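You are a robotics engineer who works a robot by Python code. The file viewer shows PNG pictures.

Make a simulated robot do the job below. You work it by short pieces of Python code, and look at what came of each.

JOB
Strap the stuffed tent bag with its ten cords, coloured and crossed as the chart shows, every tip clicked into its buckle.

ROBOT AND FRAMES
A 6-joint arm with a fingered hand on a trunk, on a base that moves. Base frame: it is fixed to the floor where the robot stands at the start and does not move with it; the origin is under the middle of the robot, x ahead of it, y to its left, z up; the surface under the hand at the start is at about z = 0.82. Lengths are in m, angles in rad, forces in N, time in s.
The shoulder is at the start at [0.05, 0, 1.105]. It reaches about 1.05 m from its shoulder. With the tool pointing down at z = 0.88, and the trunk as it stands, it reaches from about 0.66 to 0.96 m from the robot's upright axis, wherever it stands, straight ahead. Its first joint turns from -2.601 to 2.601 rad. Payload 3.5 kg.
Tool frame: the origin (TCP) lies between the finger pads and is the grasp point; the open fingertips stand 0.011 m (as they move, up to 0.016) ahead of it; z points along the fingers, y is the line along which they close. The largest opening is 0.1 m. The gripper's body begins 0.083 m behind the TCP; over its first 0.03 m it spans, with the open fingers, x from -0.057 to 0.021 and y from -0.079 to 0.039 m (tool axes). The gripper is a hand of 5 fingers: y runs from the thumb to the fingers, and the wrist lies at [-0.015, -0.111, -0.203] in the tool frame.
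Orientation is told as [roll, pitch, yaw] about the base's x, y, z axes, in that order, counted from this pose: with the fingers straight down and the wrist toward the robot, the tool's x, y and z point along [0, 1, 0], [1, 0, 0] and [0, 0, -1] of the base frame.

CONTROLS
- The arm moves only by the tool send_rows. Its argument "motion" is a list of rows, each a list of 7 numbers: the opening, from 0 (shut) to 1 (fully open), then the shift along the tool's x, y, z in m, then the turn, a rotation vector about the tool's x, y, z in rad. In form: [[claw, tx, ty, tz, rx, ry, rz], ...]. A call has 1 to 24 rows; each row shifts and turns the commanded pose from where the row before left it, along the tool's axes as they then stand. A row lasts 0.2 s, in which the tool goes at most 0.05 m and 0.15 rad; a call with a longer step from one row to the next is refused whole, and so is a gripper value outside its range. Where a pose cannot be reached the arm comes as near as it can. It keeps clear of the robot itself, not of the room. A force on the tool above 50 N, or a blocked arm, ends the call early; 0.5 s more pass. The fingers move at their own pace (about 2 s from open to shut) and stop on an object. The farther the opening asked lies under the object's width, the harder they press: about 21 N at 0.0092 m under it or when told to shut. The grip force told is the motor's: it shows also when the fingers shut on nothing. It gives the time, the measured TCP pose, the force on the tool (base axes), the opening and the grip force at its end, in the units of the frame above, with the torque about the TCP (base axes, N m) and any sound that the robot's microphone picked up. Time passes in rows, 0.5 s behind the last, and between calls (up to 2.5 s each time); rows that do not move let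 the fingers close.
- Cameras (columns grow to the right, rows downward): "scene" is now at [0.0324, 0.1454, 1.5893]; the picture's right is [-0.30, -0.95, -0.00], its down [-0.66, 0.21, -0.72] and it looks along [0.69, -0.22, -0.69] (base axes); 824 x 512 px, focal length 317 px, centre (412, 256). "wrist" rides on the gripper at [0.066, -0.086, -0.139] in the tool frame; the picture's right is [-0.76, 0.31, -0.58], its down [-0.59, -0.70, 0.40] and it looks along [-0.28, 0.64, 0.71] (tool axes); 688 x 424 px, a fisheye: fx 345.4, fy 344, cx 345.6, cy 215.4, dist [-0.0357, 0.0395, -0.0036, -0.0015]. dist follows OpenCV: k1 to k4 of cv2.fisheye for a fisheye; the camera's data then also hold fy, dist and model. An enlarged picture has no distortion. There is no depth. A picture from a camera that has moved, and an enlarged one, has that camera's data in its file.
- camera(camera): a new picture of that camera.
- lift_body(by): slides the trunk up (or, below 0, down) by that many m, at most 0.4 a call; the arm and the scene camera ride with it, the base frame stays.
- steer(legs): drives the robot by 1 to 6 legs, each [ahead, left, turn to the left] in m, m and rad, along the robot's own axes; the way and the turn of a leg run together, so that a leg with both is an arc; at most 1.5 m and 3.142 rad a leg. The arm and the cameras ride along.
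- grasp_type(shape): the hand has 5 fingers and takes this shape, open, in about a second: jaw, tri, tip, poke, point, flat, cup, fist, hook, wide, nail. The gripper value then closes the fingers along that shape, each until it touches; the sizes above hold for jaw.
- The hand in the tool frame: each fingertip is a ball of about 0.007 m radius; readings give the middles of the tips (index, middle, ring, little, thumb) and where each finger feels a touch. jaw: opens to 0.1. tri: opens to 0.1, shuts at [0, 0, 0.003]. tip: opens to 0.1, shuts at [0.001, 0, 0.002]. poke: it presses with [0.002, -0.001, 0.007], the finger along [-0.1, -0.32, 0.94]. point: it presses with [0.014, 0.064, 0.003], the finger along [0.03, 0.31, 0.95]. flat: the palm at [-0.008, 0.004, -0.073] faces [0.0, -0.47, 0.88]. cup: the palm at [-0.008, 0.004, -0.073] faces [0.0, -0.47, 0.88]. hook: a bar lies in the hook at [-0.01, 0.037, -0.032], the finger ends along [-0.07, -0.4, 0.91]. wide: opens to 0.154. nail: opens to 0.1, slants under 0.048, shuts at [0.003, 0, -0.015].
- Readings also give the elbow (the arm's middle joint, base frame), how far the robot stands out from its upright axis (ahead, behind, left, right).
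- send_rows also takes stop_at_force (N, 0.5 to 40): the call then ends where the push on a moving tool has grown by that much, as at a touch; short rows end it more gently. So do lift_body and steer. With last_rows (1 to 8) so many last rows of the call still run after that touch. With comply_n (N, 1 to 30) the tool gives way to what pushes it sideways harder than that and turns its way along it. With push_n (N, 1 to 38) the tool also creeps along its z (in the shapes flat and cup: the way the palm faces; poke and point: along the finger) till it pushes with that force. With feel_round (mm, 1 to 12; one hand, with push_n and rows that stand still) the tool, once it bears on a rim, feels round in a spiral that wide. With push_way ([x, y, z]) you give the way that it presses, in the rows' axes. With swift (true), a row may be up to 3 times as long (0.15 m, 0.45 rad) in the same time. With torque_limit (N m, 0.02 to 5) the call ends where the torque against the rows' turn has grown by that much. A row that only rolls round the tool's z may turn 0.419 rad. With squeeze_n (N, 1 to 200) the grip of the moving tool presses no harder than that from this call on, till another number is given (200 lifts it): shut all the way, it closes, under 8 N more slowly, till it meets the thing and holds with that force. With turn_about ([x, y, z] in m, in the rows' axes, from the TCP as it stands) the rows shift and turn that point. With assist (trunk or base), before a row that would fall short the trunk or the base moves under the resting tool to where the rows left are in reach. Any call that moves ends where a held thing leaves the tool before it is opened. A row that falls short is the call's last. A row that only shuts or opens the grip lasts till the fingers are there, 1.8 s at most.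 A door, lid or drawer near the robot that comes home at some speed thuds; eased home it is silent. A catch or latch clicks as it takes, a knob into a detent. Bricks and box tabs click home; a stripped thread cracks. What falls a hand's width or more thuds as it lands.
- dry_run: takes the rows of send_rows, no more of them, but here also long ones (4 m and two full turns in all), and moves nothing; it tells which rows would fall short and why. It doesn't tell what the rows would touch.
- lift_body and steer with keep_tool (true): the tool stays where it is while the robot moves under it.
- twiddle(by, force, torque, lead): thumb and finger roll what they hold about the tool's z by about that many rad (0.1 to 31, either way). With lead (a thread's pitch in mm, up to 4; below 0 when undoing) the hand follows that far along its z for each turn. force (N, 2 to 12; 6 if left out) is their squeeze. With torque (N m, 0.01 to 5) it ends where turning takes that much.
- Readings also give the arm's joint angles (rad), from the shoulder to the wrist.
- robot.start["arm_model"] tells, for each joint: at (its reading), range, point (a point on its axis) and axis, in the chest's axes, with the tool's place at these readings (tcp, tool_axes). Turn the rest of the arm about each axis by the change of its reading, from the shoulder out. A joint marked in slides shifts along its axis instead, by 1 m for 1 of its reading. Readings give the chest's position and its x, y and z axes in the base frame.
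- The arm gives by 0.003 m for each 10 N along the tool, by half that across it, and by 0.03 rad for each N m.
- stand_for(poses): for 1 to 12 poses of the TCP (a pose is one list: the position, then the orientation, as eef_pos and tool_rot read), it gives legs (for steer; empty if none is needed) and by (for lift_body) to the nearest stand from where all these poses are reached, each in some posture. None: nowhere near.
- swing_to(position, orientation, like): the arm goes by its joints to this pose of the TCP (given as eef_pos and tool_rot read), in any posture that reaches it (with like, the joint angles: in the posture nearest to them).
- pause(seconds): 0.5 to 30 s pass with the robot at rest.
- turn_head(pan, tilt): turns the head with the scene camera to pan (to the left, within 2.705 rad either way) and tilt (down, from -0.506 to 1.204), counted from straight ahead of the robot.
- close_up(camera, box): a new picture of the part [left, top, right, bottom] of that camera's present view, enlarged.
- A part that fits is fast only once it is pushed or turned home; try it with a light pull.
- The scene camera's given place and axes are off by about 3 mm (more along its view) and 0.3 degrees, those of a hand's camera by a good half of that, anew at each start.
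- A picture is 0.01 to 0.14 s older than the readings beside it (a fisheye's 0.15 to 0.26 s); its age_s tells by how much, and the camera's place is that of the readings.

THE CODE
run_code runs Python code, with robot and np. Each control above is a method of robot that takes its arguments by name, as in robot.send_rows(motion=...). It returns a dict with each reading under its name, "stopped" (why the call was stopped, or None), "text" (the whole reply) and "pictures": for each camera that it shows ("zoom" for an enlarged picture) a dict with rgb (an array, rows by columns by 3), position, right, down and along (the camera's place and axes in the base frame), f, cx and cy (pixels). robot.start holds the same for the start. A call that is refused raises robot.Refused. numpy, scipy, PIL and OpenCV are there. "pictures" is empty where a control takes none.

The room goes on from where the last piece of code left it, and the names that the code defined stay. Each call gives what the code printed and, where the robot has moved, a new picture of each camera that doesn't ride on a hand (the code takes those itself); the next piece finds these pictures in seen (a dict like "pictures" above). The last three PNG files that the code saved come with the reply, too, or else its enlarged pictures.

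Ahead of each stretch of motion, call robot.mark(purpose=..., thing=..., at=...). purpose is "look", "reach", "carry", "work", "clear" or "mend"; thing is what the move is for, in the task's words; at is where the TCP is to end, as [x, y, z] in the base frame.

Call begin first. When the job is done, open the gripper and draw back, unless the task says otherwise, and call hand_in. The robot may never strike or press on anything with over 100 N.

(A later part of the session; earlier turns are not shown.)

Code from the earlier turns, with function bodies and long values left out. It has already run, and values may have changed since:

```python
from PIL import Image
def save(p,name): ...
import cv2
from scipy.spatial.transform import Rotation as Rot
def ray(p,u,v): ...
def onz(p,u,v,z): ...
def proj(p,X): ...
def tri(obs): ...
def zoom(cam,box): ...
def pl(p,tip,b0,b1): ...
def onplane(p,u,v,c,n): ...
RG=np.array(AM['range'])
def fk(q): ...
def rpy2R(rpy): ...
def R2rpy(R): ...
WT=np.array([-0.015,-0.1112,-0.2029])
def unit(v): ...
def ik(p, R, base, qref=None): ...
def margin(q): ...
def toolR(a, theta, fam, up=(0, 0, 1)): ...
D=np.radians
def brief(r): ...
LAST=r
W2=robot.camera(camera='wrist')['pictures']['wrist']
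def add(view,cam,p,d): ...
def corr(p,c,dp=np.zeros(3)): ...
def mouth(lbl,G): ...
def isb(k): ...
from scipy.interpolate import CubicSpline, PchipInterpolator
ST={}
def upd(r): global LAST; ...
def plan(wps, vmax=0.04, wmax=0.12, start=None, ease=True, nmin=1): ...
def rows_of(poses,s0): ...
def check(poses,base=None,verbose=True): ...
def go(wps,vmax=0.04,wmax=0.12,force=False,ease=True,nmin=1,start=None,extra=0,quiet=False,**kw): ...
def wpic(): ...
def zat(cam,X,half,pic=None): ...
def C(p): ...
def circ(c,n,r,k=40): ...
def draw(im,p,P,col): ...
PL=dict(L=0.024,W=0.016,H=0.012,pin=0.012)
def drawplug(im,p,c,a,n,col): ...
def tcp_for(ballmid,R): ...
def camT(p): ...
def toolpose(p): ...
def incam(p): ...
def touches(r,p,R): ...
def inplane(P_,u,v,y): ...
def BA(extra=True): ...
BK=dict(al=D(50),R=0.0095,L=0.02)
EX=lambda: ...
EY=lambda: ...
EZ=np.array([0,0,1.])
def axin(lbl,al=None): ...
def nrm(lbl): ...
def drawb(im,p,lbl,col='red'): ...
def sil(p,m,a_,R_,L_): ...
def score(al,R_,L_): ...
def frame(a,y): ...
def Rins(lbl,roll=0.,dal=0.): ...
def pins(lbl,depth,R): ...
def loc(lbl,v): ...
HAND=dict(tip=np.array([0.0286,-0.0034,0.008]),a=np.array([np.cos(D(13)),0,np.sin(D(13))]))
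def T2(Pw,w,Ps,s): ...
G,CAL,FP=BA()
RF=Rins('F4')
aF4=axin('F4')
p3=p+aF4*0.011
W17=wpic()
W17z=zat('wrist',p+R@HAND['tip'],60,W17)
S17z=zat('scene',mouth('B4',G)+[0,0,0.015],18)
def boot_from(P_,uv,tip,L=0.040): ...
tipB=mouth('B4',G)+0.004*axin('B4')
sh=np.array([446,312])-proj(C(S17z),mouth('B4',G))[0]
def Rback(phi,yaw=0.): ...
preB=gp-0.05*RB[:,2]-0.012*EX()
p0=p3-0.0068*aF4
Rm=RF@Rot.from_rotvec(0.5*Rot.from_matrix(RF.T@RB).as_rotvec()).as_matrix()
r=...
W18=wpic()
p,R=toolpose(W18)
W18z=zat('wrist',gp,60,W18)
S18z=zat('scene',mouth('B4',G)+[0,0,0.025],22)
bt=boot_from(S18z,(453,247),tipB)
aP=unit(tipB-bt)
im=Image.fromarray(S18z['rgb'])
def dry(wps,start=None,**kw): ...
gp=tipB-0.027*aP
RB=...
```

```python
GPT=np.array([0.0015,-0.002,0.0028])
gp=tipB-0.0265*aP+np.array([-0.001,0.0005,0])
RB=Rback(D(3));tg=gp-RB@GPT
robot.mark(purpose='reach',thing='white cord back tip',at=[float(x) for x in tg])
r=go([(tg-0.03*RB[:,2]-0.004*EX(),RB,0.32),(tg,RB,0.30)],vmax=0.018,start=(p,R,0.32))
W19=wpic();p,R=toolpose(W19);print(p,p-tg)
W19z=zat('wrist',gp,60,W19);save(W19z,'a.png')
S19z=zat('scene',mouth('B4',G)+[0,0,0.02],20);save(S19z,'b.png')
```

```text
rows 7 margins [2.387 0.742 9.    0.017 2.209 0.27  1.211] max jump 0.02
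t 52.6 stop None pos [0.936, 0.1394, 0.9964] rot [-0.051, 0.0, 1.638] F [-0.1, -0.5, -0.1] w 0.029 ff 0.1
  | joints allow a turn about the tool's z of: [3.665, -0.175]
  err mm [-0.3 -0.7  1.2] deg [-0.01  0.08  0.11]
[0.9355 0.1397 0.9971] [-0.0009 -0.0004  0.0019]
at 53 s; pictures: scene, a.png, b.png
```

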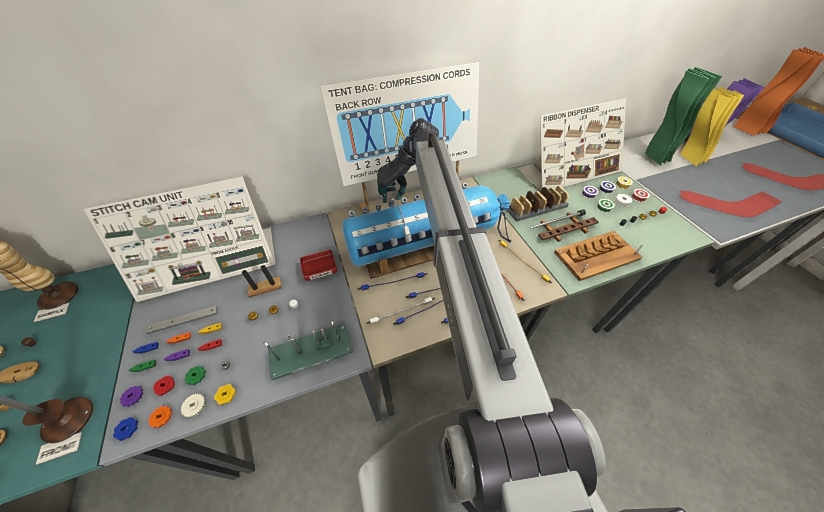

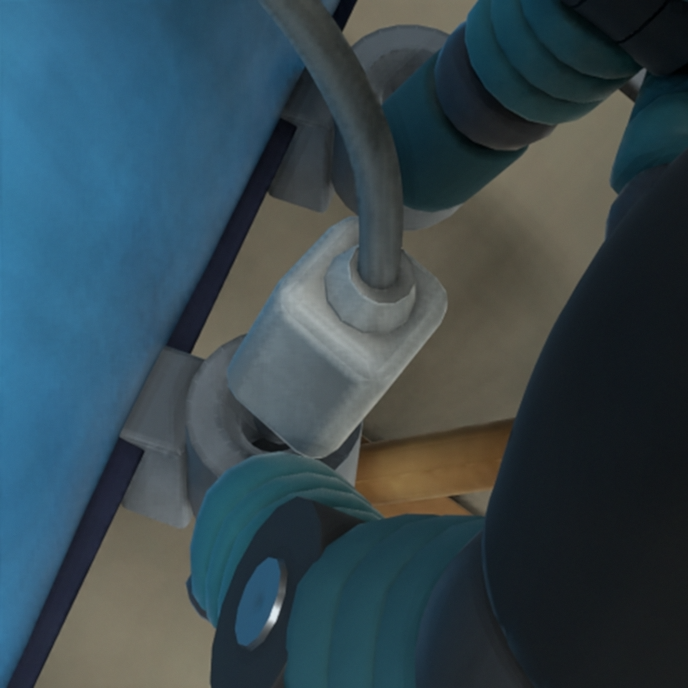

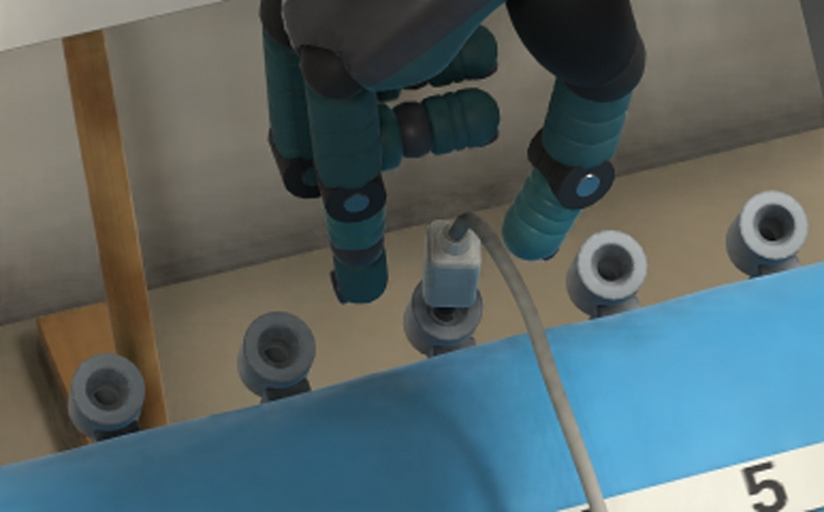

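```python
b,e=T2(W19z,(380,282),S19z,(455,234));print(b,e,R.T@(b-p))
aP=unit(tipB-b);print(np.linalg.norm(tipB-b),np.degrees(np.arcsin(-aP[2])));g=b+0.0135*aP;print('grip point in tool',R.T@(g-p))
dlt=g-(p+R@GPT);print(dlt)
robot.mark(purpose='work',thing='white cord tip into back buckle 4',at=[float(x) for x in p+dlt])
r=go([(p+dlt,RB,0.2),(p+dlt,RB,0.0)],start=(p,RB,0.3),nmin=4,ease=False,extra=1,quiet=True);print(r['fingertips'])
W20=wpic();p,R=toolpose(W20);print(p)
W20z=zat('wrist',gp,60,W20);save(W20z,'a.png')
S20z=zat('scene',mouth('B4',G)+[0,0,0.02],20);save(S20z,'b.png')
```

```text
[0.9307 0.1375 1.0047] [0.00019879148046718885, 0.00019879148046739273] [ 0.0045 -0.0019 -0.0078]
0.03994963347499341 67.90846544253914
grip point in tool [ 0.0001 -0.0018  0.005 ]
[ 0.0015  0.0003 -0.0021]
t 55.5 stop None pos [0.9365, 0.1386, 0.9935] rot [-0.051, 0.002, 1.638] F [-0.1, -1.0, 0.0] w 0.0076 ff 9.7
  | touch: [[0.0016, 0.0048, 0.0023], -, -, -, [-0.0009, -0.0086, 0.0022]] | joints allow a turn about the tool's z of: [3.665, -0.175]
  err mm [-0.5 -1.4 -1.5] deg [-0.12  0.07  0.11]
[[0.0015, 0.0101, 0.002], [-0.0076, -0.0163, -0.0423], [-0.0233, -0.0193, -0.0504], [-0.031, -0.0179, -0.0584], [-0.0011, -0.0131, 0.0025]]
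[0.9387 0.1405 0.9924]
at 56 s; pictures: scene, a.png, b.png
```

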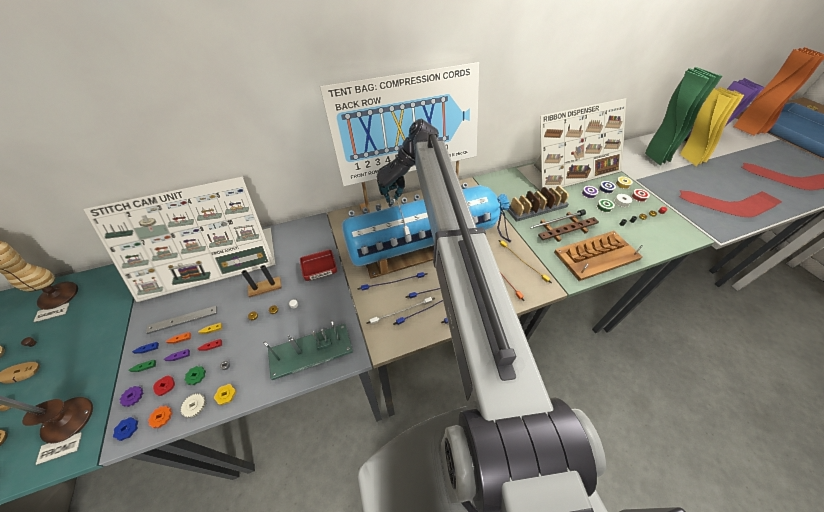

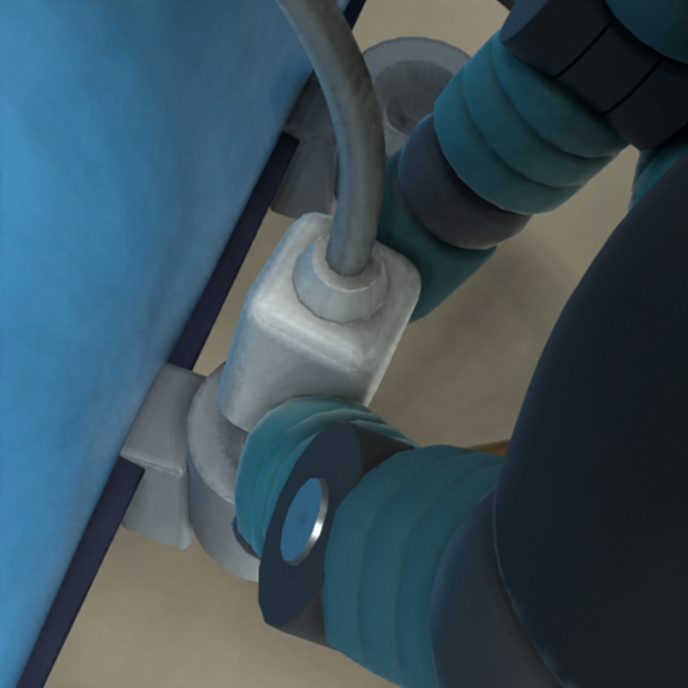

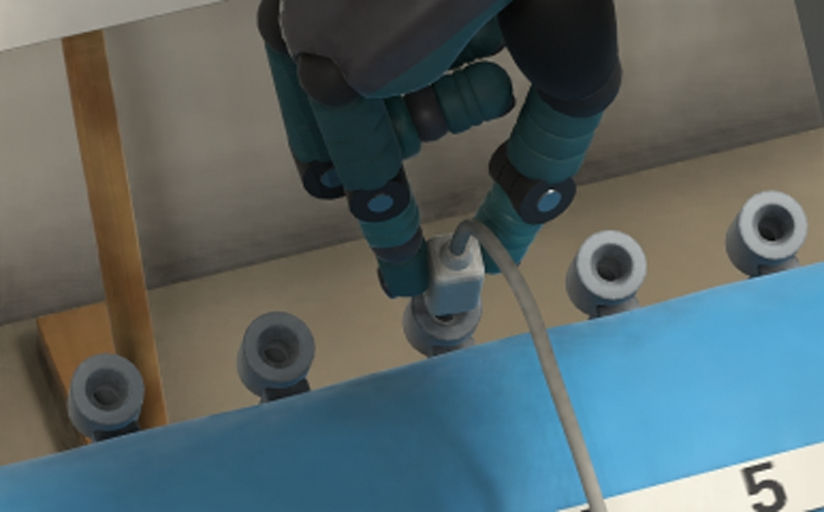

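```python
b=boot_from(S20z,(458,246),tipB);aP=unit(tipB-b);print(b,np.degrees(np.arcsin(-aP[2])),aP@EY(),T2(W20z,(349,268),S20z,(458,246)))
pc0=(p+ST['p']+ST['cmd'][0])/3;aB4=axin('B4')
ang=np.arcsin(-aP[2])-BK['al'];Q=Rot.from_rotvec(-EY()*ang).as_matrix();print(np.degrees(ang),Q@aP,aB4)
p1=tipB+Q@(pc0-tipB);R1=Q@RB
p2=p1+aB4*0.016
robot.mark(purpose='work',thing='white cord tip into back buckle 4',at=[float(x) for x in p1+aB4*0.008])
r=go([(p1,R1,0),(p2,R1,0)],vmax=0.002,wmax=0.06,start=(pc0,RB,0),ease=False,stop_at_force=18)
print(loc('B4',np.array(r['ft_force'])),r['fingertips'])
W21=wpic();p,R=toolpose(W21);print(p,loc('B4',p-p1))
W21z=zat('wrist',gp,60,W21);save(W21z,'a.png')
S21z=zat('scene',mouth('B4',G)+[0,0,0.02],20);save(S21z,'b.png')
```

```text
[0.9273 0.1373 1.0031] 62.59953760024599 0.004209825603509778 (array([0.9281, 0.1374, 1.0029]), [0.0003464914597100799, 0.0003464914597101339])
7.599537600245983 [ 0.5721  0.0416 -0.8192] [ 0.5724  0.0375 -0.8192]
rows 11 margins [2.392 0.849 9.    0.029 2.194 0.389 1.113] max jump 0.04
t 58.1 stop None pos [0.9411, 0.1389, 0.9865] rot [-0.188, -0.001, 1.637] F [-5.5, -2.3, 12.9] w 0.0063 ff 21.0
  | touch: [[0.0021, 0.007, 0.0023], -, -, -, [0.0019, -0.0067, 0.0016]] | joints allow a turn about the tool's z of: [4.014, -0.349] | heard: snap
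  err mm [-2.1 -1.2  7.3] deg [ 0.07 -0.17  0.05]
[-13.8011  -1.936    2.7804] [[0.0015, 0.0101, 0.002], [-0.0082, -0.0158, -0.0494], [-0.0229, -0.0186, -0.0553], [-0.0317, -0.0169, -0.063], [0.0029, -0.0105, 0.0025]]
[0.9397 0.1403 0.9859] [0.0085 0.0004 0.001 ]
at 58 s; pictures: scene, a.png, b.png
```

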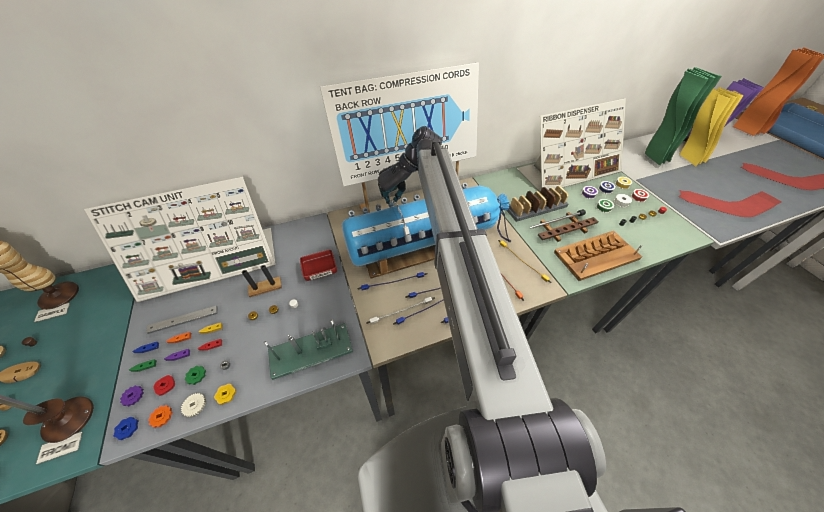

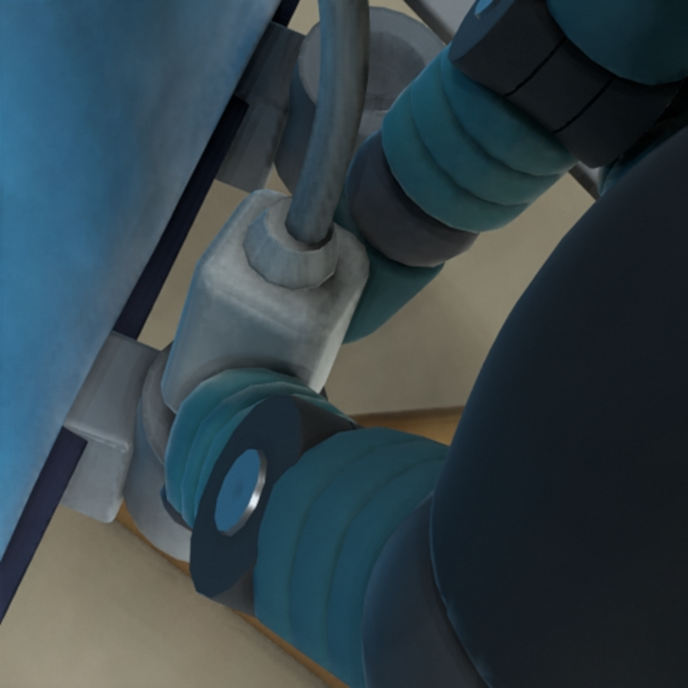

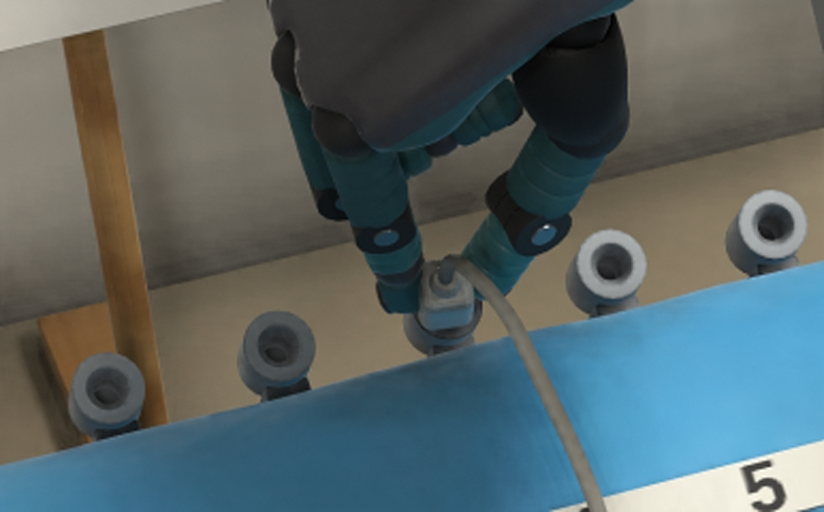

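```python
b,e=T2(W21z,(312,235),S21z,(446,277));print('boot rel mouth',loc('B4',b-mouth('B4',G))*1000,e)
robot.mark(purpose='work',thing='white cord tip, light pull',at=[float(x) for x in p2-0.009*aB4])
r=go([(p2-0.009*aB4,R1,0)],vmax=0.004,start=ST['cmd'],ease=False,extra=2,quiet=True)
print('pull',loc('B4',np.array(r['mean force'])))
p0=p2-0.008*aB4
robot.mark(purpose='clear',thing='white cord tip',at=[float(x) for x in p0+[-0.03,0,0.08]])
r=go([(p0,R1,0.3)],start=(ST['cmd'][0],R1,0.3),nmin=3,ease=False,quiet=True)
r=go([(p0-0.035*R1[:,2],R1,0.32),(p0+[-0.03,0,0.085],Rback(D(14)),0.34)],vmax=0.025,start=ST['cmd'])
W22=wpic();save(W22,'a.png');p,R=toolpose(W22)
def topview(pics,x0=0.45,x1=1.2,y0=-0.4,y1=0.45,z=0.824,res=0.001):
    xs=np.arange(x1,x0,-res);ys=np.arange(y1,y0,-res);X,Y=np.meshgrid(xs,ys,indexing='ij');P=np.stack([X.ravel(),Y.ravel(),np.full(X.size,z)],1)
    out=[]
    for P_ in pics:
        uv=proj(C(P_),P).astype(np.float32);out.append(cv2.remap(P_['rgb'],uv[:,0].reshape(X.shape),uv[:,1].reshape(X.shape),cv2.INTER_LINEAR))
    return out
tv=topview([W22,W18,W2],x0=0.85,x1=1.2)
Image.fromarray(np.vstack(tv)).save('b.png')
```

```text
boot rel mouth [-30.3399   4.1949  -0.0766] [0.000555757179086079, 0.0005557571790862998]
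t 59.2 stop None pos [0.9393, 0.1384, 0.9866] rot [-0.188, 0.001, 1.635] F [1.8, -1.9, 0.1] w 0.0064 ff 20.8
  | mean force: [1.68, -2.01, 0.24] | touch: [[0.0023, 0.0069, 0.0027], -, -, -, [0.0013, -0.0064, 0.0015]] | joints allow a turn about the tool's z of: [4.014, -0.524]
  err mm [ 1.3 -1.3 -0. ] deg [-0.05 -0.18 -0.06]
pull [ 0.6897 -2.1154  1.4034]
t 61.1 stop None pos [0.9384, 0.137, 0.9875] rot [-0.188, -0.001, 1.634] F [-0.4, -0.8, 0.1] w 0.0271 ff 0.1
  | joints allow a turn about the tool's z of: [4.014, -0.524]
  err mm [-0.2 -2.8  1.7] deg [ 0.07 -0.17 -0.12]
rows 5 margins [2.38  0.748 9.    0.042 2.179 0.405 1.125] max jump 0.03
t 62.7 stop None pos [0.9085, 0.1382, 1.0712] rot [-0.244, 0.003, 1.635] F [0.0, -0.4, 0.2] w 0.0283 ff 0.1
  | joints allow a turn about the tool's z of: [4.189, -0.873]
  err mm [-0.1 -1.6  0.4] deg [-0.17  0.01 -0.07]
at 63 s; pictures: scene, a.png, b.png
```

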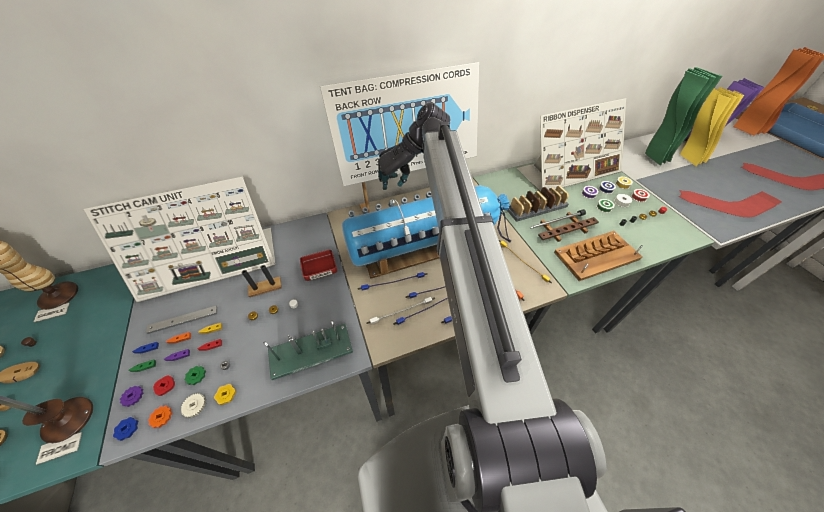

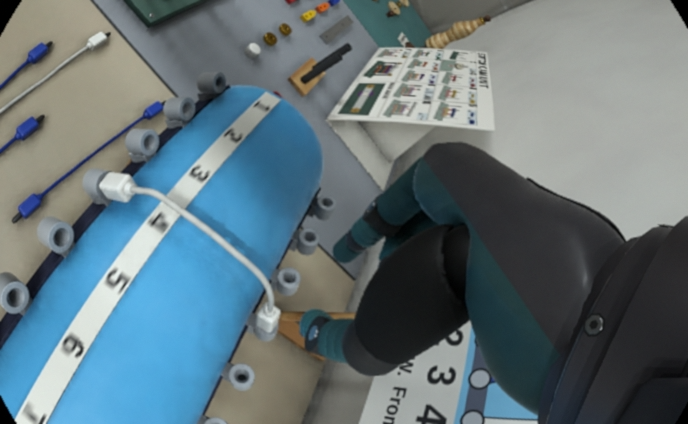

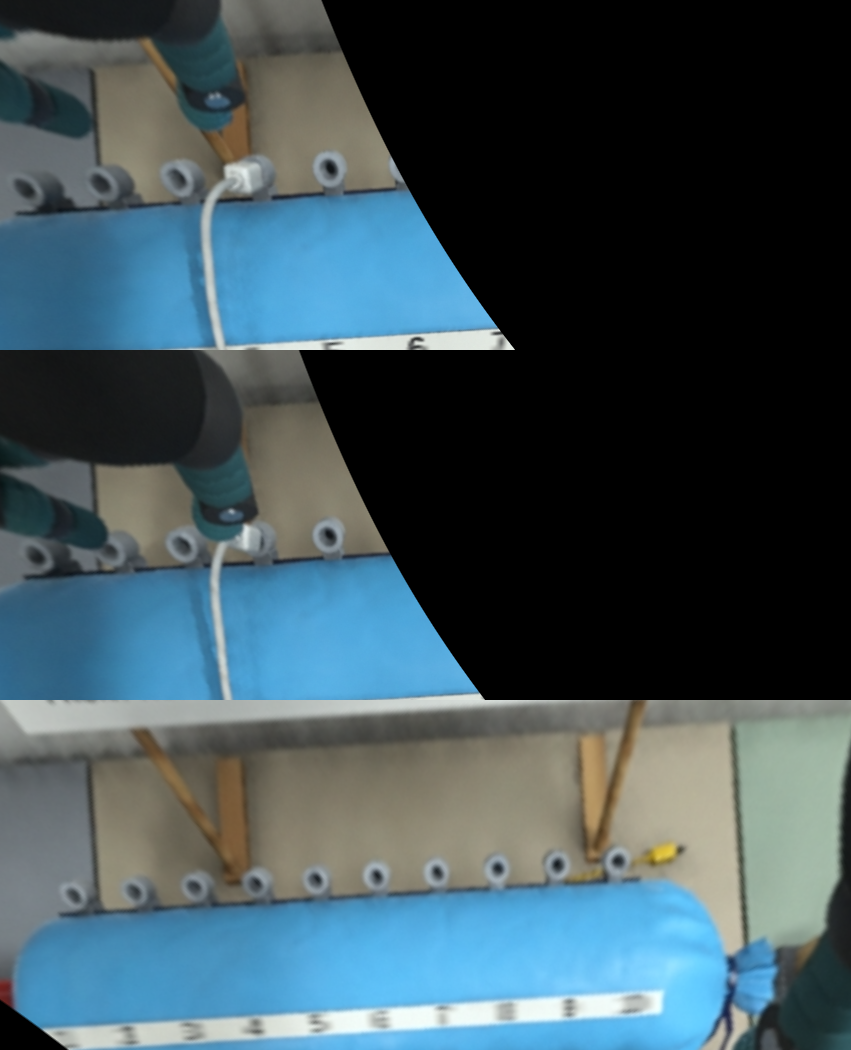

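```python
W22z=zat('wrist',mouth('B4',G),42,W22);W22f=zat('wrist',mouth('F4',G),48,W22);S22z=zat('scene',mouth('B4',G)*0.5+mouth('F4',G)*0.5+[0,0,0.01],28)
for P_,nm,ls in ((W22z,'a',['B4']),(W22f,'b',['F4']),(S22z,'c',['B4','F4'])):
    im=Image.fromarray(P_['rgb'])
    for l in ls: drawplug(im,C(P_),mouth(l,G)-0.012*axin(l),axin(l),nrm(l),'red')
    im.save(nm+'.png')
```

```text
at 63 s; pictures: a.png, b.png, c.png
```

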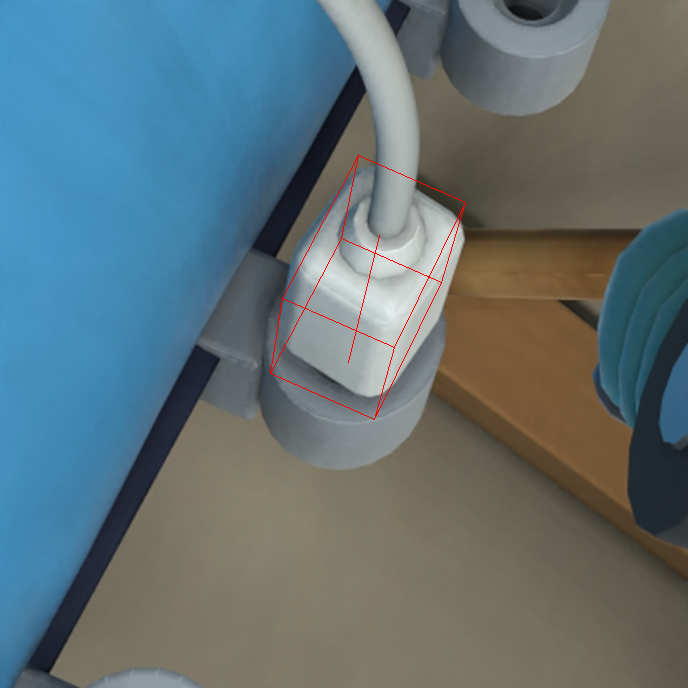

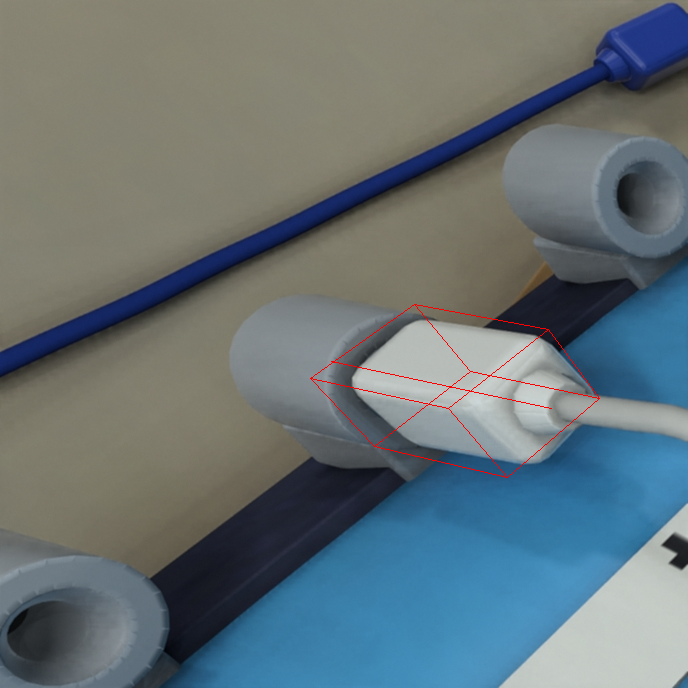

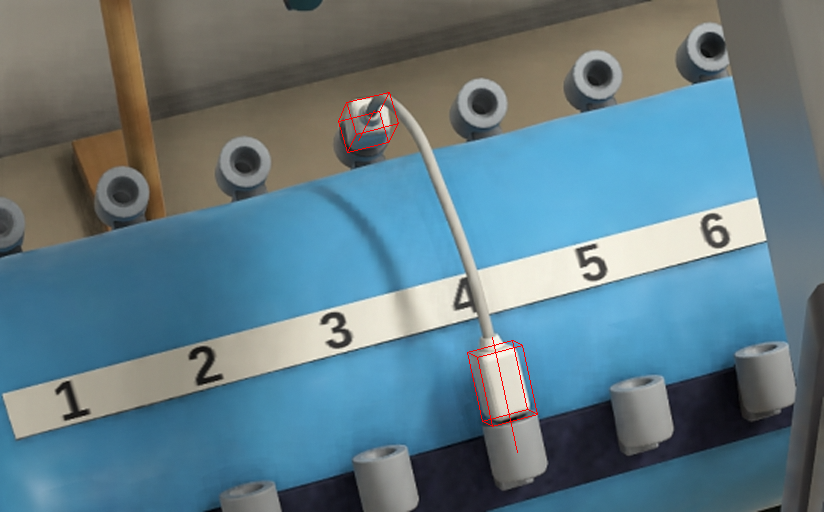

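```python
import re
def world(q,base=None):
    base=base or ST['base'];T=fk(q);Rb=Rot.from_euler('z',base[2]).as_matrix()
    return Rb@T[:3,3]+np.array([base[0],base[1],base[3]]),Rb@T[:3,:3]
LIM={}
for q7 in (-2.8,-2.5,-2.2,-1.9,-1.6,-1.3,-1.0,-0.5,0,0.5,1.0,1.5):
    qs=[];q=ST['q'].copy();q[5]=-1.3;qs.append(q.copy())
    for f in (0.25,0.5,0.75,1): q[6]=ST['q'][6]+f*(q7-ST['q'][6]);qs.append(q.copy())
    vals=np.arange(-1.5,-2.01,-0.05)
    for v in vals: q[5]=v;qs.append(q.copy())
    poses=[(*world(q),0.34) for q in qs]
    t=robot.dry_run(motion=rows_of(poses,(*world(ST['q']),0.34)))['text']
    m_=re.search(r'rows? (\d+)',t);k=int(m_.group(1)) if m_ and 'every row' not in t else None
    LIM[q7]=-2.0 if k is None else (vals[k-6]+0.05 if k>=6 else None)
    print(q7,LIM[q7],t.split('\n')[0][:110])
```

```text
-2.8 -2.0 every row is in reach
-2.5 -2.0 every row is in reach
-2.2 -2.0 every row is in reach
-1.9 -1.9000000000000004 would fall short: row 15, 16 (row 15: the arm would meet the robot's body; short by 0.008 m and 0.035 rad; no 
-1.6 -1.6 would fall short: row 9, 10, 11, 12, 13, 14, 15, 16 (row 9: the arm would meet the robot's body; short by 0.00
-1.3 -1.5 would fall short: row 7, 8, 9, 10, 11, 12, 13, 14, 15, 16 (row 7: the arm would meet the robot's body; short b
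-1.0 -1.7000000000000002 would fall short: row 11, 12, 13, 14, 15, 16 (row 11: the arm would meet the robot's body; short by 0.014 m an
-0.5 -2.0 every row is in reach
0 -2.0 every row is in reach
0.5 -2.0 every row is in reach
1.0 -2.0 every row is in reach
1.5 -2.0 every row is in reach
at 63 s; pictures: scene
```

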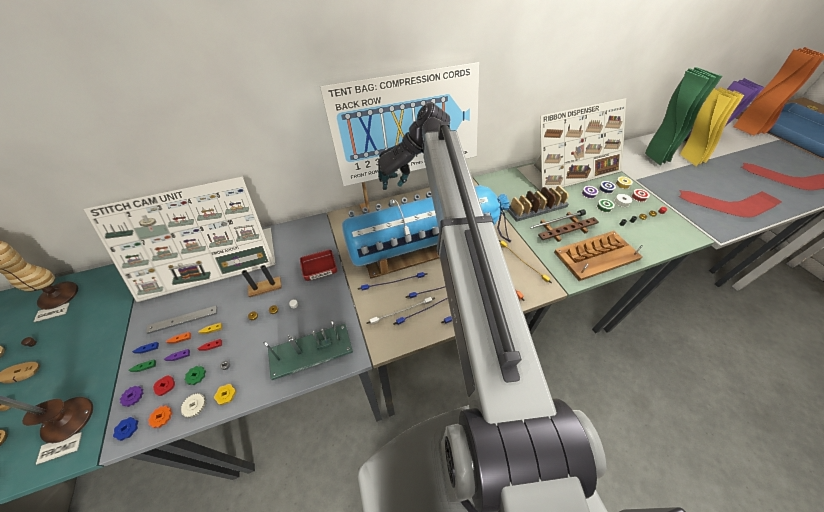

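```python
def q6lim(q7): return np.interp(q7,[-2.05,-1.9,-1.75,-1.6,-1.4,-1.3,-1.0,-0.7],[-2.0,-1.88,-1.74,-1.6,-1.48,-1.5,-1.7,-2.0])
def margin(q):
    m=np.minimum(q-RG[:,0],RG[:,1]-q);m[2]=9;m[5]=min(m[5],q[5]-q6lim(q[6])) if q[5]<0 else m[5];return m
def smargin(q): m=margin(q);return min(m[3],0.15*m[5],0.15*m[6],0.15*m[4],0.15*m[1])
def Rpick(a,theta=D(13),roll=D(3)):
    R=toolR(a,theta,1);return Rot.from_rotvec(unit(a)*roll).as_matrix()@R
R_=Rpick((0,1,0));print('index side (y axis) z:',R_[2,1],'wrist',R_@WT)
PICK={'Bl1':((0.735,0.287),(0.1,1)),'Bl2':((0.662,0.148),(0.03,1)),'Bl3':((0.588,0.21),(-0.12,1)),'Bl4':((0.547,0.073),(-0.08,1)),'W1':((0.611,0.285),(-0.05,1)),'O1':((0.565,-0.175),(-1,-0.15)),'Y1':((0.597,-0.289),(-0.92,-0.4))}
def Rfront(th):
    return frame(axin('F1'),EY())@frame([np.cos(th),0,np.sin(th)],np.array([0,1.,0])).T
def poses_for(c,f,b,th=D(13)):
    out=[]
    if c:
        xy,a_=PICK[c];R=Rpick((*a_,0),th);out+=[(np.array([*xy,0.831]),R),(np.array([*xy,0.831])-0.06*R[:,2],R)]
    Rf=Rfront(D(10));mf=mouth('F%d'%f,G);mb=mouth('B%d'%b,G)
    out+=[(mb-[0.09,0,-0.17],Rf),(mf-0.014*axin('F1'),Rf),(mb-0.022*axin('B1'),Rback(D(10))),(mb-0.022*axin('B1')+[-0.02,0,0.07],Rback(D(14))),(mb-0.01*axin('B1'),Rback(D(16)))]
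    return out
def beststand(tasks,xs=np.arange(0.03,0.16,0.01),ys=np.arange(-0.3,0.42,0.02),z=1.2048,top=3,th=D(13)):
    P=sum([poses_for(*t,th=th) for t in tasks],[]);res=[]
    for x in xs:
        for y in ys:
            m=9
            for p_,R_ in P:
                m=min(m,smargin(ik(p_,R_,(x,y,0,z),[0,0,0,0,0.5,-1.3,-1.5])))
                if m<-0.03: break
            res.append((round(m,4),round(x,3),round(y,3)))
    return sorted(res,reverse=True)[:top]
print(beststand([('Bl2',2,3),('Bl4',3,2)]))
print(beststand([('Bl2',2,3),('Bl4',3,2),('O1',1,1)]))
print(beststand([('Bl2',2,3),('Bl1',3,2),('O1',1,1)]))
print(beststand([('O1',1,1)]))
print(beststand([('W1',7,7),('Bl1',8,9),('Bl3',9,8)]))
print(beststand([('Y1',5,6)]))
print(beststand([('O1',10,10)]))
print([smargin(ik(p_,R_,ST['base'],[0,0,0,0,0.5,-1.3,-1.5])).round(3) for p_,R_ in poses_for('O1',1,1)])
print([smargin(ik(p_,R_,ST['base'],[0,0,0,0,0.5,-1.3,-1.5])).round(3) for p_,R_ in poses_for('Y1',5,6)])
```

```text
index side (y axis) z: -0.052335956242943835 wrist [-0.1009 -0.0603  0.1999]
[(np.float64(0.0164), np.float64(0.14), np.float64(0.4)), (np.float64(0.015), np.float64(0.15), np.float64(0.4)), (np.float64(0.0095), np.float64(0.13), np.float64(0.38))]
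[(np.float64(-0.0051), np.float64(0.1), np.float64(0.34)), (np.float64(-0.0059), np.float64(0.11), np.float64(0.36)), (np.float64(-0.0059), np.float64(0.1), np.float64(0.36))]
[(np.float64(-0.0002), np.float64(0.07), np.float64(0.24)), (np.float64(-0.0014), np.float64(0.08), np.float64(0.26)), (np.float64(-0.0019), np.float64(0.07), np.float64(0.22))]
[(np.float64(0.0256), np.float64(0.15), np.float64(-0.06)), (np.float64(0.0245), np.float64(0.14), np.float64(-0.06)), (np.float64(0.0233), np.float64(0.13), np.float64(-0.06))]
[(np.float64(0.0335), np.float64(0.13), np.float64(-0.3)), (np.float64(0.0335), np.float64(0.12), np.float64(-0.26)), (np.float64(0.0332), np.float64(0.12), np.float64(-0.28))]
[(np.float64(0.0236), np.float64(0.15), np.float64(-0.26)), (np.float64(0.0235), np.float64(0.15), np.float64(-0.28)), (np.float64(0.0232), np.float64(0.14), np.float64(-0.26))]
[(np.float64(0.0256), np.float64(0.15), np.float64(-0.06)), (np.float64(0.0245), np.float64(0.14), np.float64(-0.06)), (np.float64(0.0233), np.float64(0.13), np.float64(-0.06))]
[np.float64(0.017), np.float64(0.004), np.float64(0.082), np.float64(0.023), np.float64(0.041), np.float64(0.036), np.float64(0.067)]
[np.float64(0.005), np.float64(-0.006), np.float64(0.089), np.float64(0.071), np.float64(0.019), np.float64(0.04), np.float64(0.032)]
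at 63 s; pictures: none, as the robot has not moved
```

```python
def slerp(R0,R1,f): return R0@Rot.from_rotvec(f*Rot.from_matrix(R0.T@R1).as_rotvec()).as_matrix()
def L3(x): return [round(float(v),4) for v in x]
def look_plug(pc,half=62):
    global WP,WPz
    WP=wpic();WPz=zat('wrist',pc,half,WP);save(WPz,'a.png');save(WP,'b.png')
CUR=dict(name='orange cord',F='F1',B='B1',theta=D(9))
pc=np.array([0.5647,-0.175,0.826]);a=unit((-0.99,-0.14,0));Rg=Rpick(a,CUR['theta'])
pre=pc-0.07*Rg[:,2];R0=ST['cmd'][1]
wps=[((0.78,0.05,1.075),Rback(D(20)),0.34),((0.63,-0.12,0.97),slerp(Rback(D(20)),Rg,0.7),0.32),(pre,Rg,0.31)]
print(dry(wps,start=ST['cmd']).split('\n')[0])
robot.mark(purpose='reach',thing=CUR['name'],at=L3(pc))
r=go(wps,start=ST['cmd']);print(r['fingertips'])
look_plug(pc)
```

```text
every row is in reach
rows 14 margins [1.833 0.73  9.    0.098 2.142 0.048 0.645] max jump 0.07
t 66.6 stop None pos [0.5746, -0.1705, 0.8957] rot [0.151, 0.054, 1.707] F [0.1, 0.4, 0.2] w 0.0279 ff 0.1
  | joints allow a turn about the tool's z of: [1.571, -0.175]
  err mm [-0.4 -0.6  0.7] deg [-0.05 -0.36 -0.23]
[[0.0004, 0.0222, 0.0033], [-0.0082, -0.0113, -0.0329], [-0.0225, -0.0175, -0.0405], [-0.0332, -0.016, -0.0492], [-0.0001, -0.0244, 0.002]]
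at 67 s; pictures: scene, a.png, b.png
```

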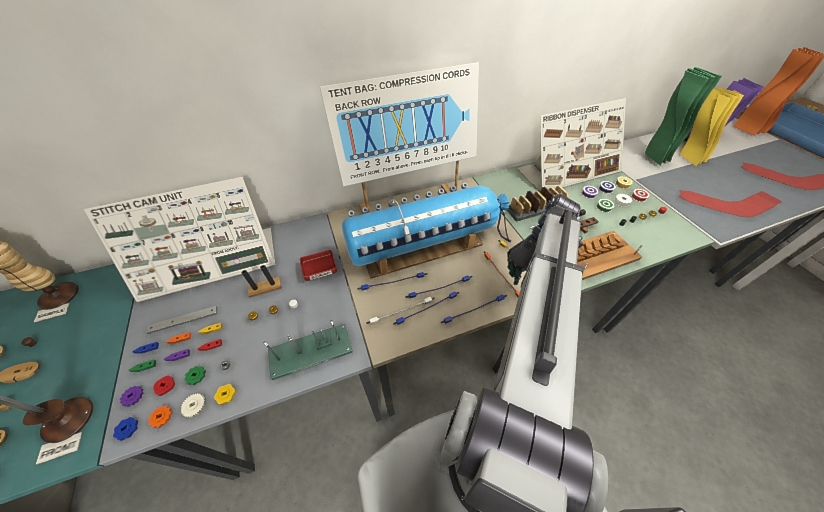

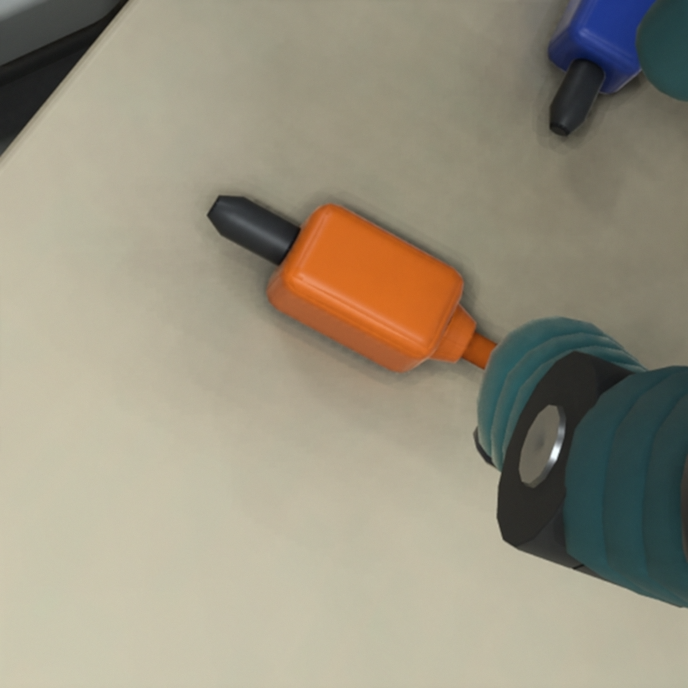

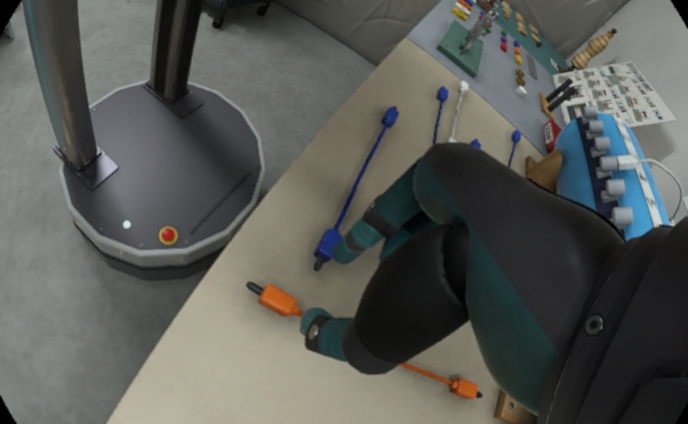

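```python
PL.update(W=0.014)
def grasp_table(tip_uv,boot_uv,g=0.28,back=0.026,roll=D(3),z=0.8315):
    global pc,a,Rg
    p,R=toolpose(WPz);t=onz(C(WPz),*tip_uv,0.826);b=onz(C(WPz),*boot_uv,0.826);a=unit(t-b);pc=t-0.024*a
    print('plug',pc,a,'len',np.linalg.norm(t-b).round(4))
    Rg=Rpick(a,CUR['theta'],roll);tp=t-back*a-Rg@GPT;tp[2]=z
    s0=(0.5*(p+ST['p']),ST['cmd'][1],ST['g']);s0[0][:2]=p[:2]
    robot.mark(purpose='reach',thing=CUR['name'],at=L3(tp))
    r=go([(tp-0.022*Rg[:,2],Rg,g),(tp,Rg,g)],vmax=0.022,start=s0,quiet=True)
    z0=[0]*6
    r=upd(robot.send_rows(motion=[[g]+z0,[g]+z0,[0.0]+z0],push_n=3.5));ST['g']=0;brief(r);print(r['fingertips'])
    return r
r=grasp_table((212,207),(470,343))
Wg=wpic();p,R=toolpose(Wg);print(p);touches(r,p,R);Wgz=zat('wrist',p,60,Wg);save(Wgz,'a.png')
```

```text
plug [ 0.5625 -0.1715  0.826 ] [-0.9884 -0.152   0.    ] len 0.0405
t 67.8 stop None pos [0.5671, -0.1684, 0.8318] rot [0.153, 0.057, 1.722] F [-0.5, 0.7, 0.0] w 0.0267 ff 0.1
  | touch: [[-0.0041, 0.0244, 0.0101], -, -, -, -] | joints allow a turn about the tool's z of: [1.745, -0.698]
  err mm [1.1 0.4 0.3] deg [-0.23 -0.27 -0.07]
t 70.3 stop None pos [0.5653, -0.1687, 0.8311] rot [0.154, 0.058, 1.722] F [0.1, -0.2, 1.8] w 0.0147 ff 9.3
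  | mean force: [0.17, -0.81, 3.02] | touch: [[0.0013, 0.0108, 0.0021], -, -, -, [0.0006, -0.0035, 0.0039]] | joints allow a turn about the tool's z of: [1.745, -0.698]
[[0.0, 0.0148, 0.0032], [-0.0082, -0.0135, -0.0375], [-0.0227, -0.0182, -0.046], [-0.0313, -0.0167, -0.0565], [0.0006, -0.0075, 0.0015]]
[ 0.5646 -0.1666  0.8315]
touch at [ 0.5614 -0.1563  0.829 ]
touch at [ 0.564  -0.1705  0.8279]
at 70 s; pictures: scene, a.png
```

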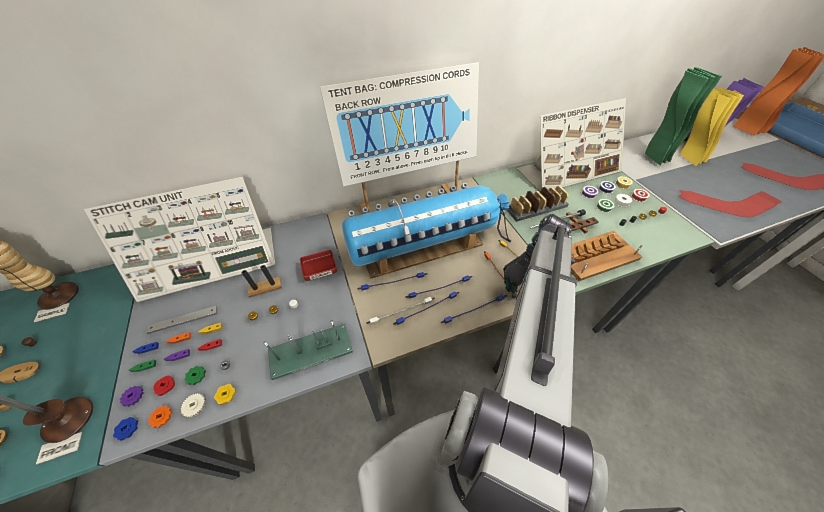

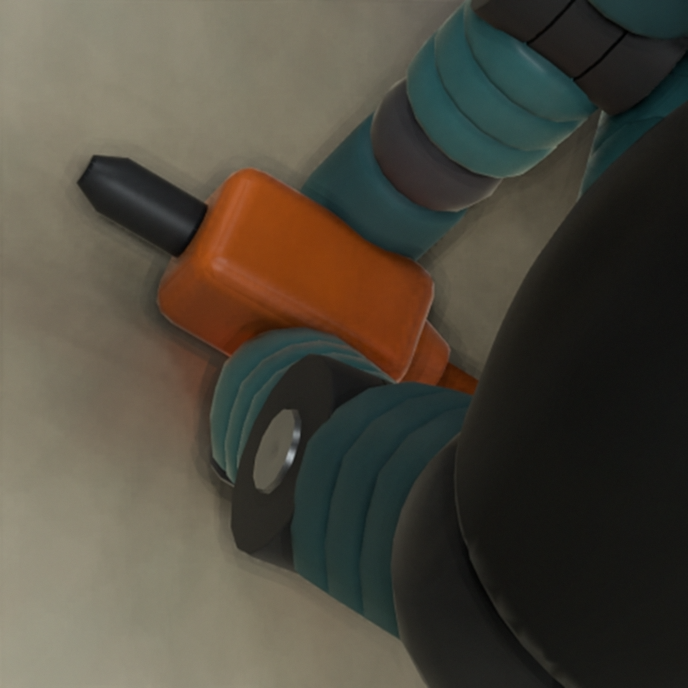

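```python
def plan(wps,vmax=0.04,wmax=0.12,start=None,ease=True,nmin=1,acc=0.4,dec=0.35):
    s0=start or (ST['p'],ST['R'],ST['g'])
    W=[s0]+[(np.array(p,float),R,g) for p,R,g in wps]
    rv=[Rot.from_matrix(W[i][1].T@W[i+1][1]).as_rotvec() for i in range(len(W)-1)]
    L=[max(np.linalg.norm(W[i+1][0]-W[i][0])/vmax,np.linalg.norm(rv[i])/wmax,1e-3) for i in range(len(W)-1)]
    t=np.r_[0,np.cumsum(L)];sp=PchipInterpolator(t,np.array([w[0] for w in W],float))
    def at(u):
        i=min(np.searchsorted(t,u,side='right')-1,len(L)-1);f=(u-t[i])/L[i]
        return sp(u),W[i][1]@Rot.from_rotvec(rv[i]*f).as_matrix(),W[i][2]+(W[i+1][2]-W[i][2])*f
    us=np.linspace(0,t[-1],400);Ps=[at(u) for u in us]
    ds=[max(np.linalg.norm(Ps[i+1][0]-Ps[i][0])/vmax,Rot.from_matrix(Ps[i][1].T@Ps[i+1][1]).magnitude()/wmax,1e-9) for i in range(399)]
    S=np.r_[0,np.cumsum(ds)];tot=S[-1];n=max(nmin,1)
    while True:
        k=np.arange(1,n+1);w=np.minimum(1,np.minimum(acc*k,dec*k[::-1])) if ease else np.ones(n)
        if w.sum()>=tot-1e-6: break
        n+=1
    c=np.cumsum(w)/w.sum()*tot
    return [at(np.interp(x,S,us)) for x in c],s0
def go(wps,vmax=0.04,wmax=0.12,force=False,ease=True,nmin=1,start=None,extra=0,quiet=False,acc=0.4,dec=0.35,**kw):
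    poses,s0=plan(wps,vmax,wmax,start=start,ease=ease,nmin=nmin,acc=acc,dec=dec)
    poses+= [poses[-1]]*extra
    if check(poses,verbose=not quiet)<-0.002 and not force: raise RuntimeError('out of reach')
    rows=rows_of(poses,s0)
    for i in range(0,len(rows),24):
        r=upd(robot.send_rows(motion=rows[i:i+24],**kw))
        if r['stopped'] or 'out of reach' in r['text']: break
    ST['g']=poses[-1][2];ST['cmd']=poses[-1]
    brief(r);print('  err mm',((ST['p']-poses[-1][0])*1000).round(1),'deg',np.degrees(Rot.from_matrix(ST['R']@poses[-1][1].T).as_rotvec()).round(2))
    if 'out of reach' in r['text']: raise RuntimeError('fell short')
    return r
def brief(r):
    ex=[l for l in r['text'].split('\n') if not l.startswith(('time_s','eef_pos','tool_rot','ft_force','wrist_torque','gripper_width','finger_force','shape','fingertips','joint angles','elbow','trunk travel','robot x','stands out','chest','head pan','joints allow'))]
    print('t',r['time_s'],'pos',r['eef_pos'],'F',r['ft_force'],'w',r['gripper_width'],'ff',r['finger_force'],' | '.join(ex))
HANG=np.array([0.096,0.0,-0.123])
def look_hang():
    global WHz,SHz,WHh,WH
    l=CUR['B'];WH=wpic();p,R=toolpose(WH)
    WHz=zat('wrist',mouth(l,G)+[0,0,0.018],48,WH);SHz=zat('scene',mouth(l,G)+[0,0,0.018],18);WHh=zat('wrist',p+R@np.array([0.012,-0.002,0.008]),55,WH)
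    W2_=zat('wrist',mouth(l,G)+[0,0,0.018],48,WH)
    print('still?',(np.abs(cv2.GaussianBlur(W2_['rgb'],(7,7),0).astype(int)-cv2.GaussianBlur(WHz['rgb'],(7,7),0)).max(2)>25).sum())
    save(WHz,'a.png');save(SHz,'b.png');save(WHh,'c.png')
    print('mouth px',proj(C(WHz),mouth(l,G)),proj(C(SHz),mouth(l,G)))
RF=Rfront(D(8));hp=mouth('B1',G)-HANG+[0,0,0.024]
s0=(np.array([0.5653,-0.168,0.8303]),Rg,0)
wps=[((0.575,-0.165,0.87),Rg,0),((0.61,-0.155,0.97),slerp(Rg,RF,0.3),0),((0.675,-0.11,1.11),slerp(Rg,RF,0.75),0),((0.77,0.03,1.19),RF,0),((0.825,0.2,1.185),RF,0),(hp,RF,0)]
poses,_=plan(wps,vmax=0.04,start=s0,dec=0.2);check(poses)
robot.mark(purpose='carry',thing=CUR['name'],at=L3(hp))
r=go(wps,vmax=0.04,start=s0,dec=0.2);r=upd(robot.pause(seconds=1.0));print(r['fingertips'],r.get('touch'))
look_hang()
```

```text
rows 23 margins [1.807 0.593 9.    0.067 1.908 0.093 0.575] max jump 0.08
rows 23 margins [1.807 0.593 9.    0.067 1.908 0.093 0.575] max jump 0.08
t 76.0 pos [0.8386, 0.2748, 1.1184] F [-0.6, 0.4, 0.2] w 0.0163 ff 9.9 touch: [[0.0012, 0.0096, 0.0033], -, -, -, [0.0014, -0.0044, 0.0035]]
  err mm [ 0.2 -1.2  0.5] deg [-0.4  -0.01 -0.07]
[[0.0006, 0.0146, 0.003], [-0.0084, -0.0163, -0.0505], [-0.0233, -0.0202, -0.0551], [-0.0316, -0.0168, -0.0628], [0.0013, -0.0103, 0.0028]] [[0.0015, 0.0105, 0.0029], None, None, None, [0.0012, -0.0043, 0.0035]]
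still? 0
mouth px [[280.4942 287.5444]] [[455.3355 301.183 ]]
at 77 s; pictures: scene, a.png, b.png, c.png
```

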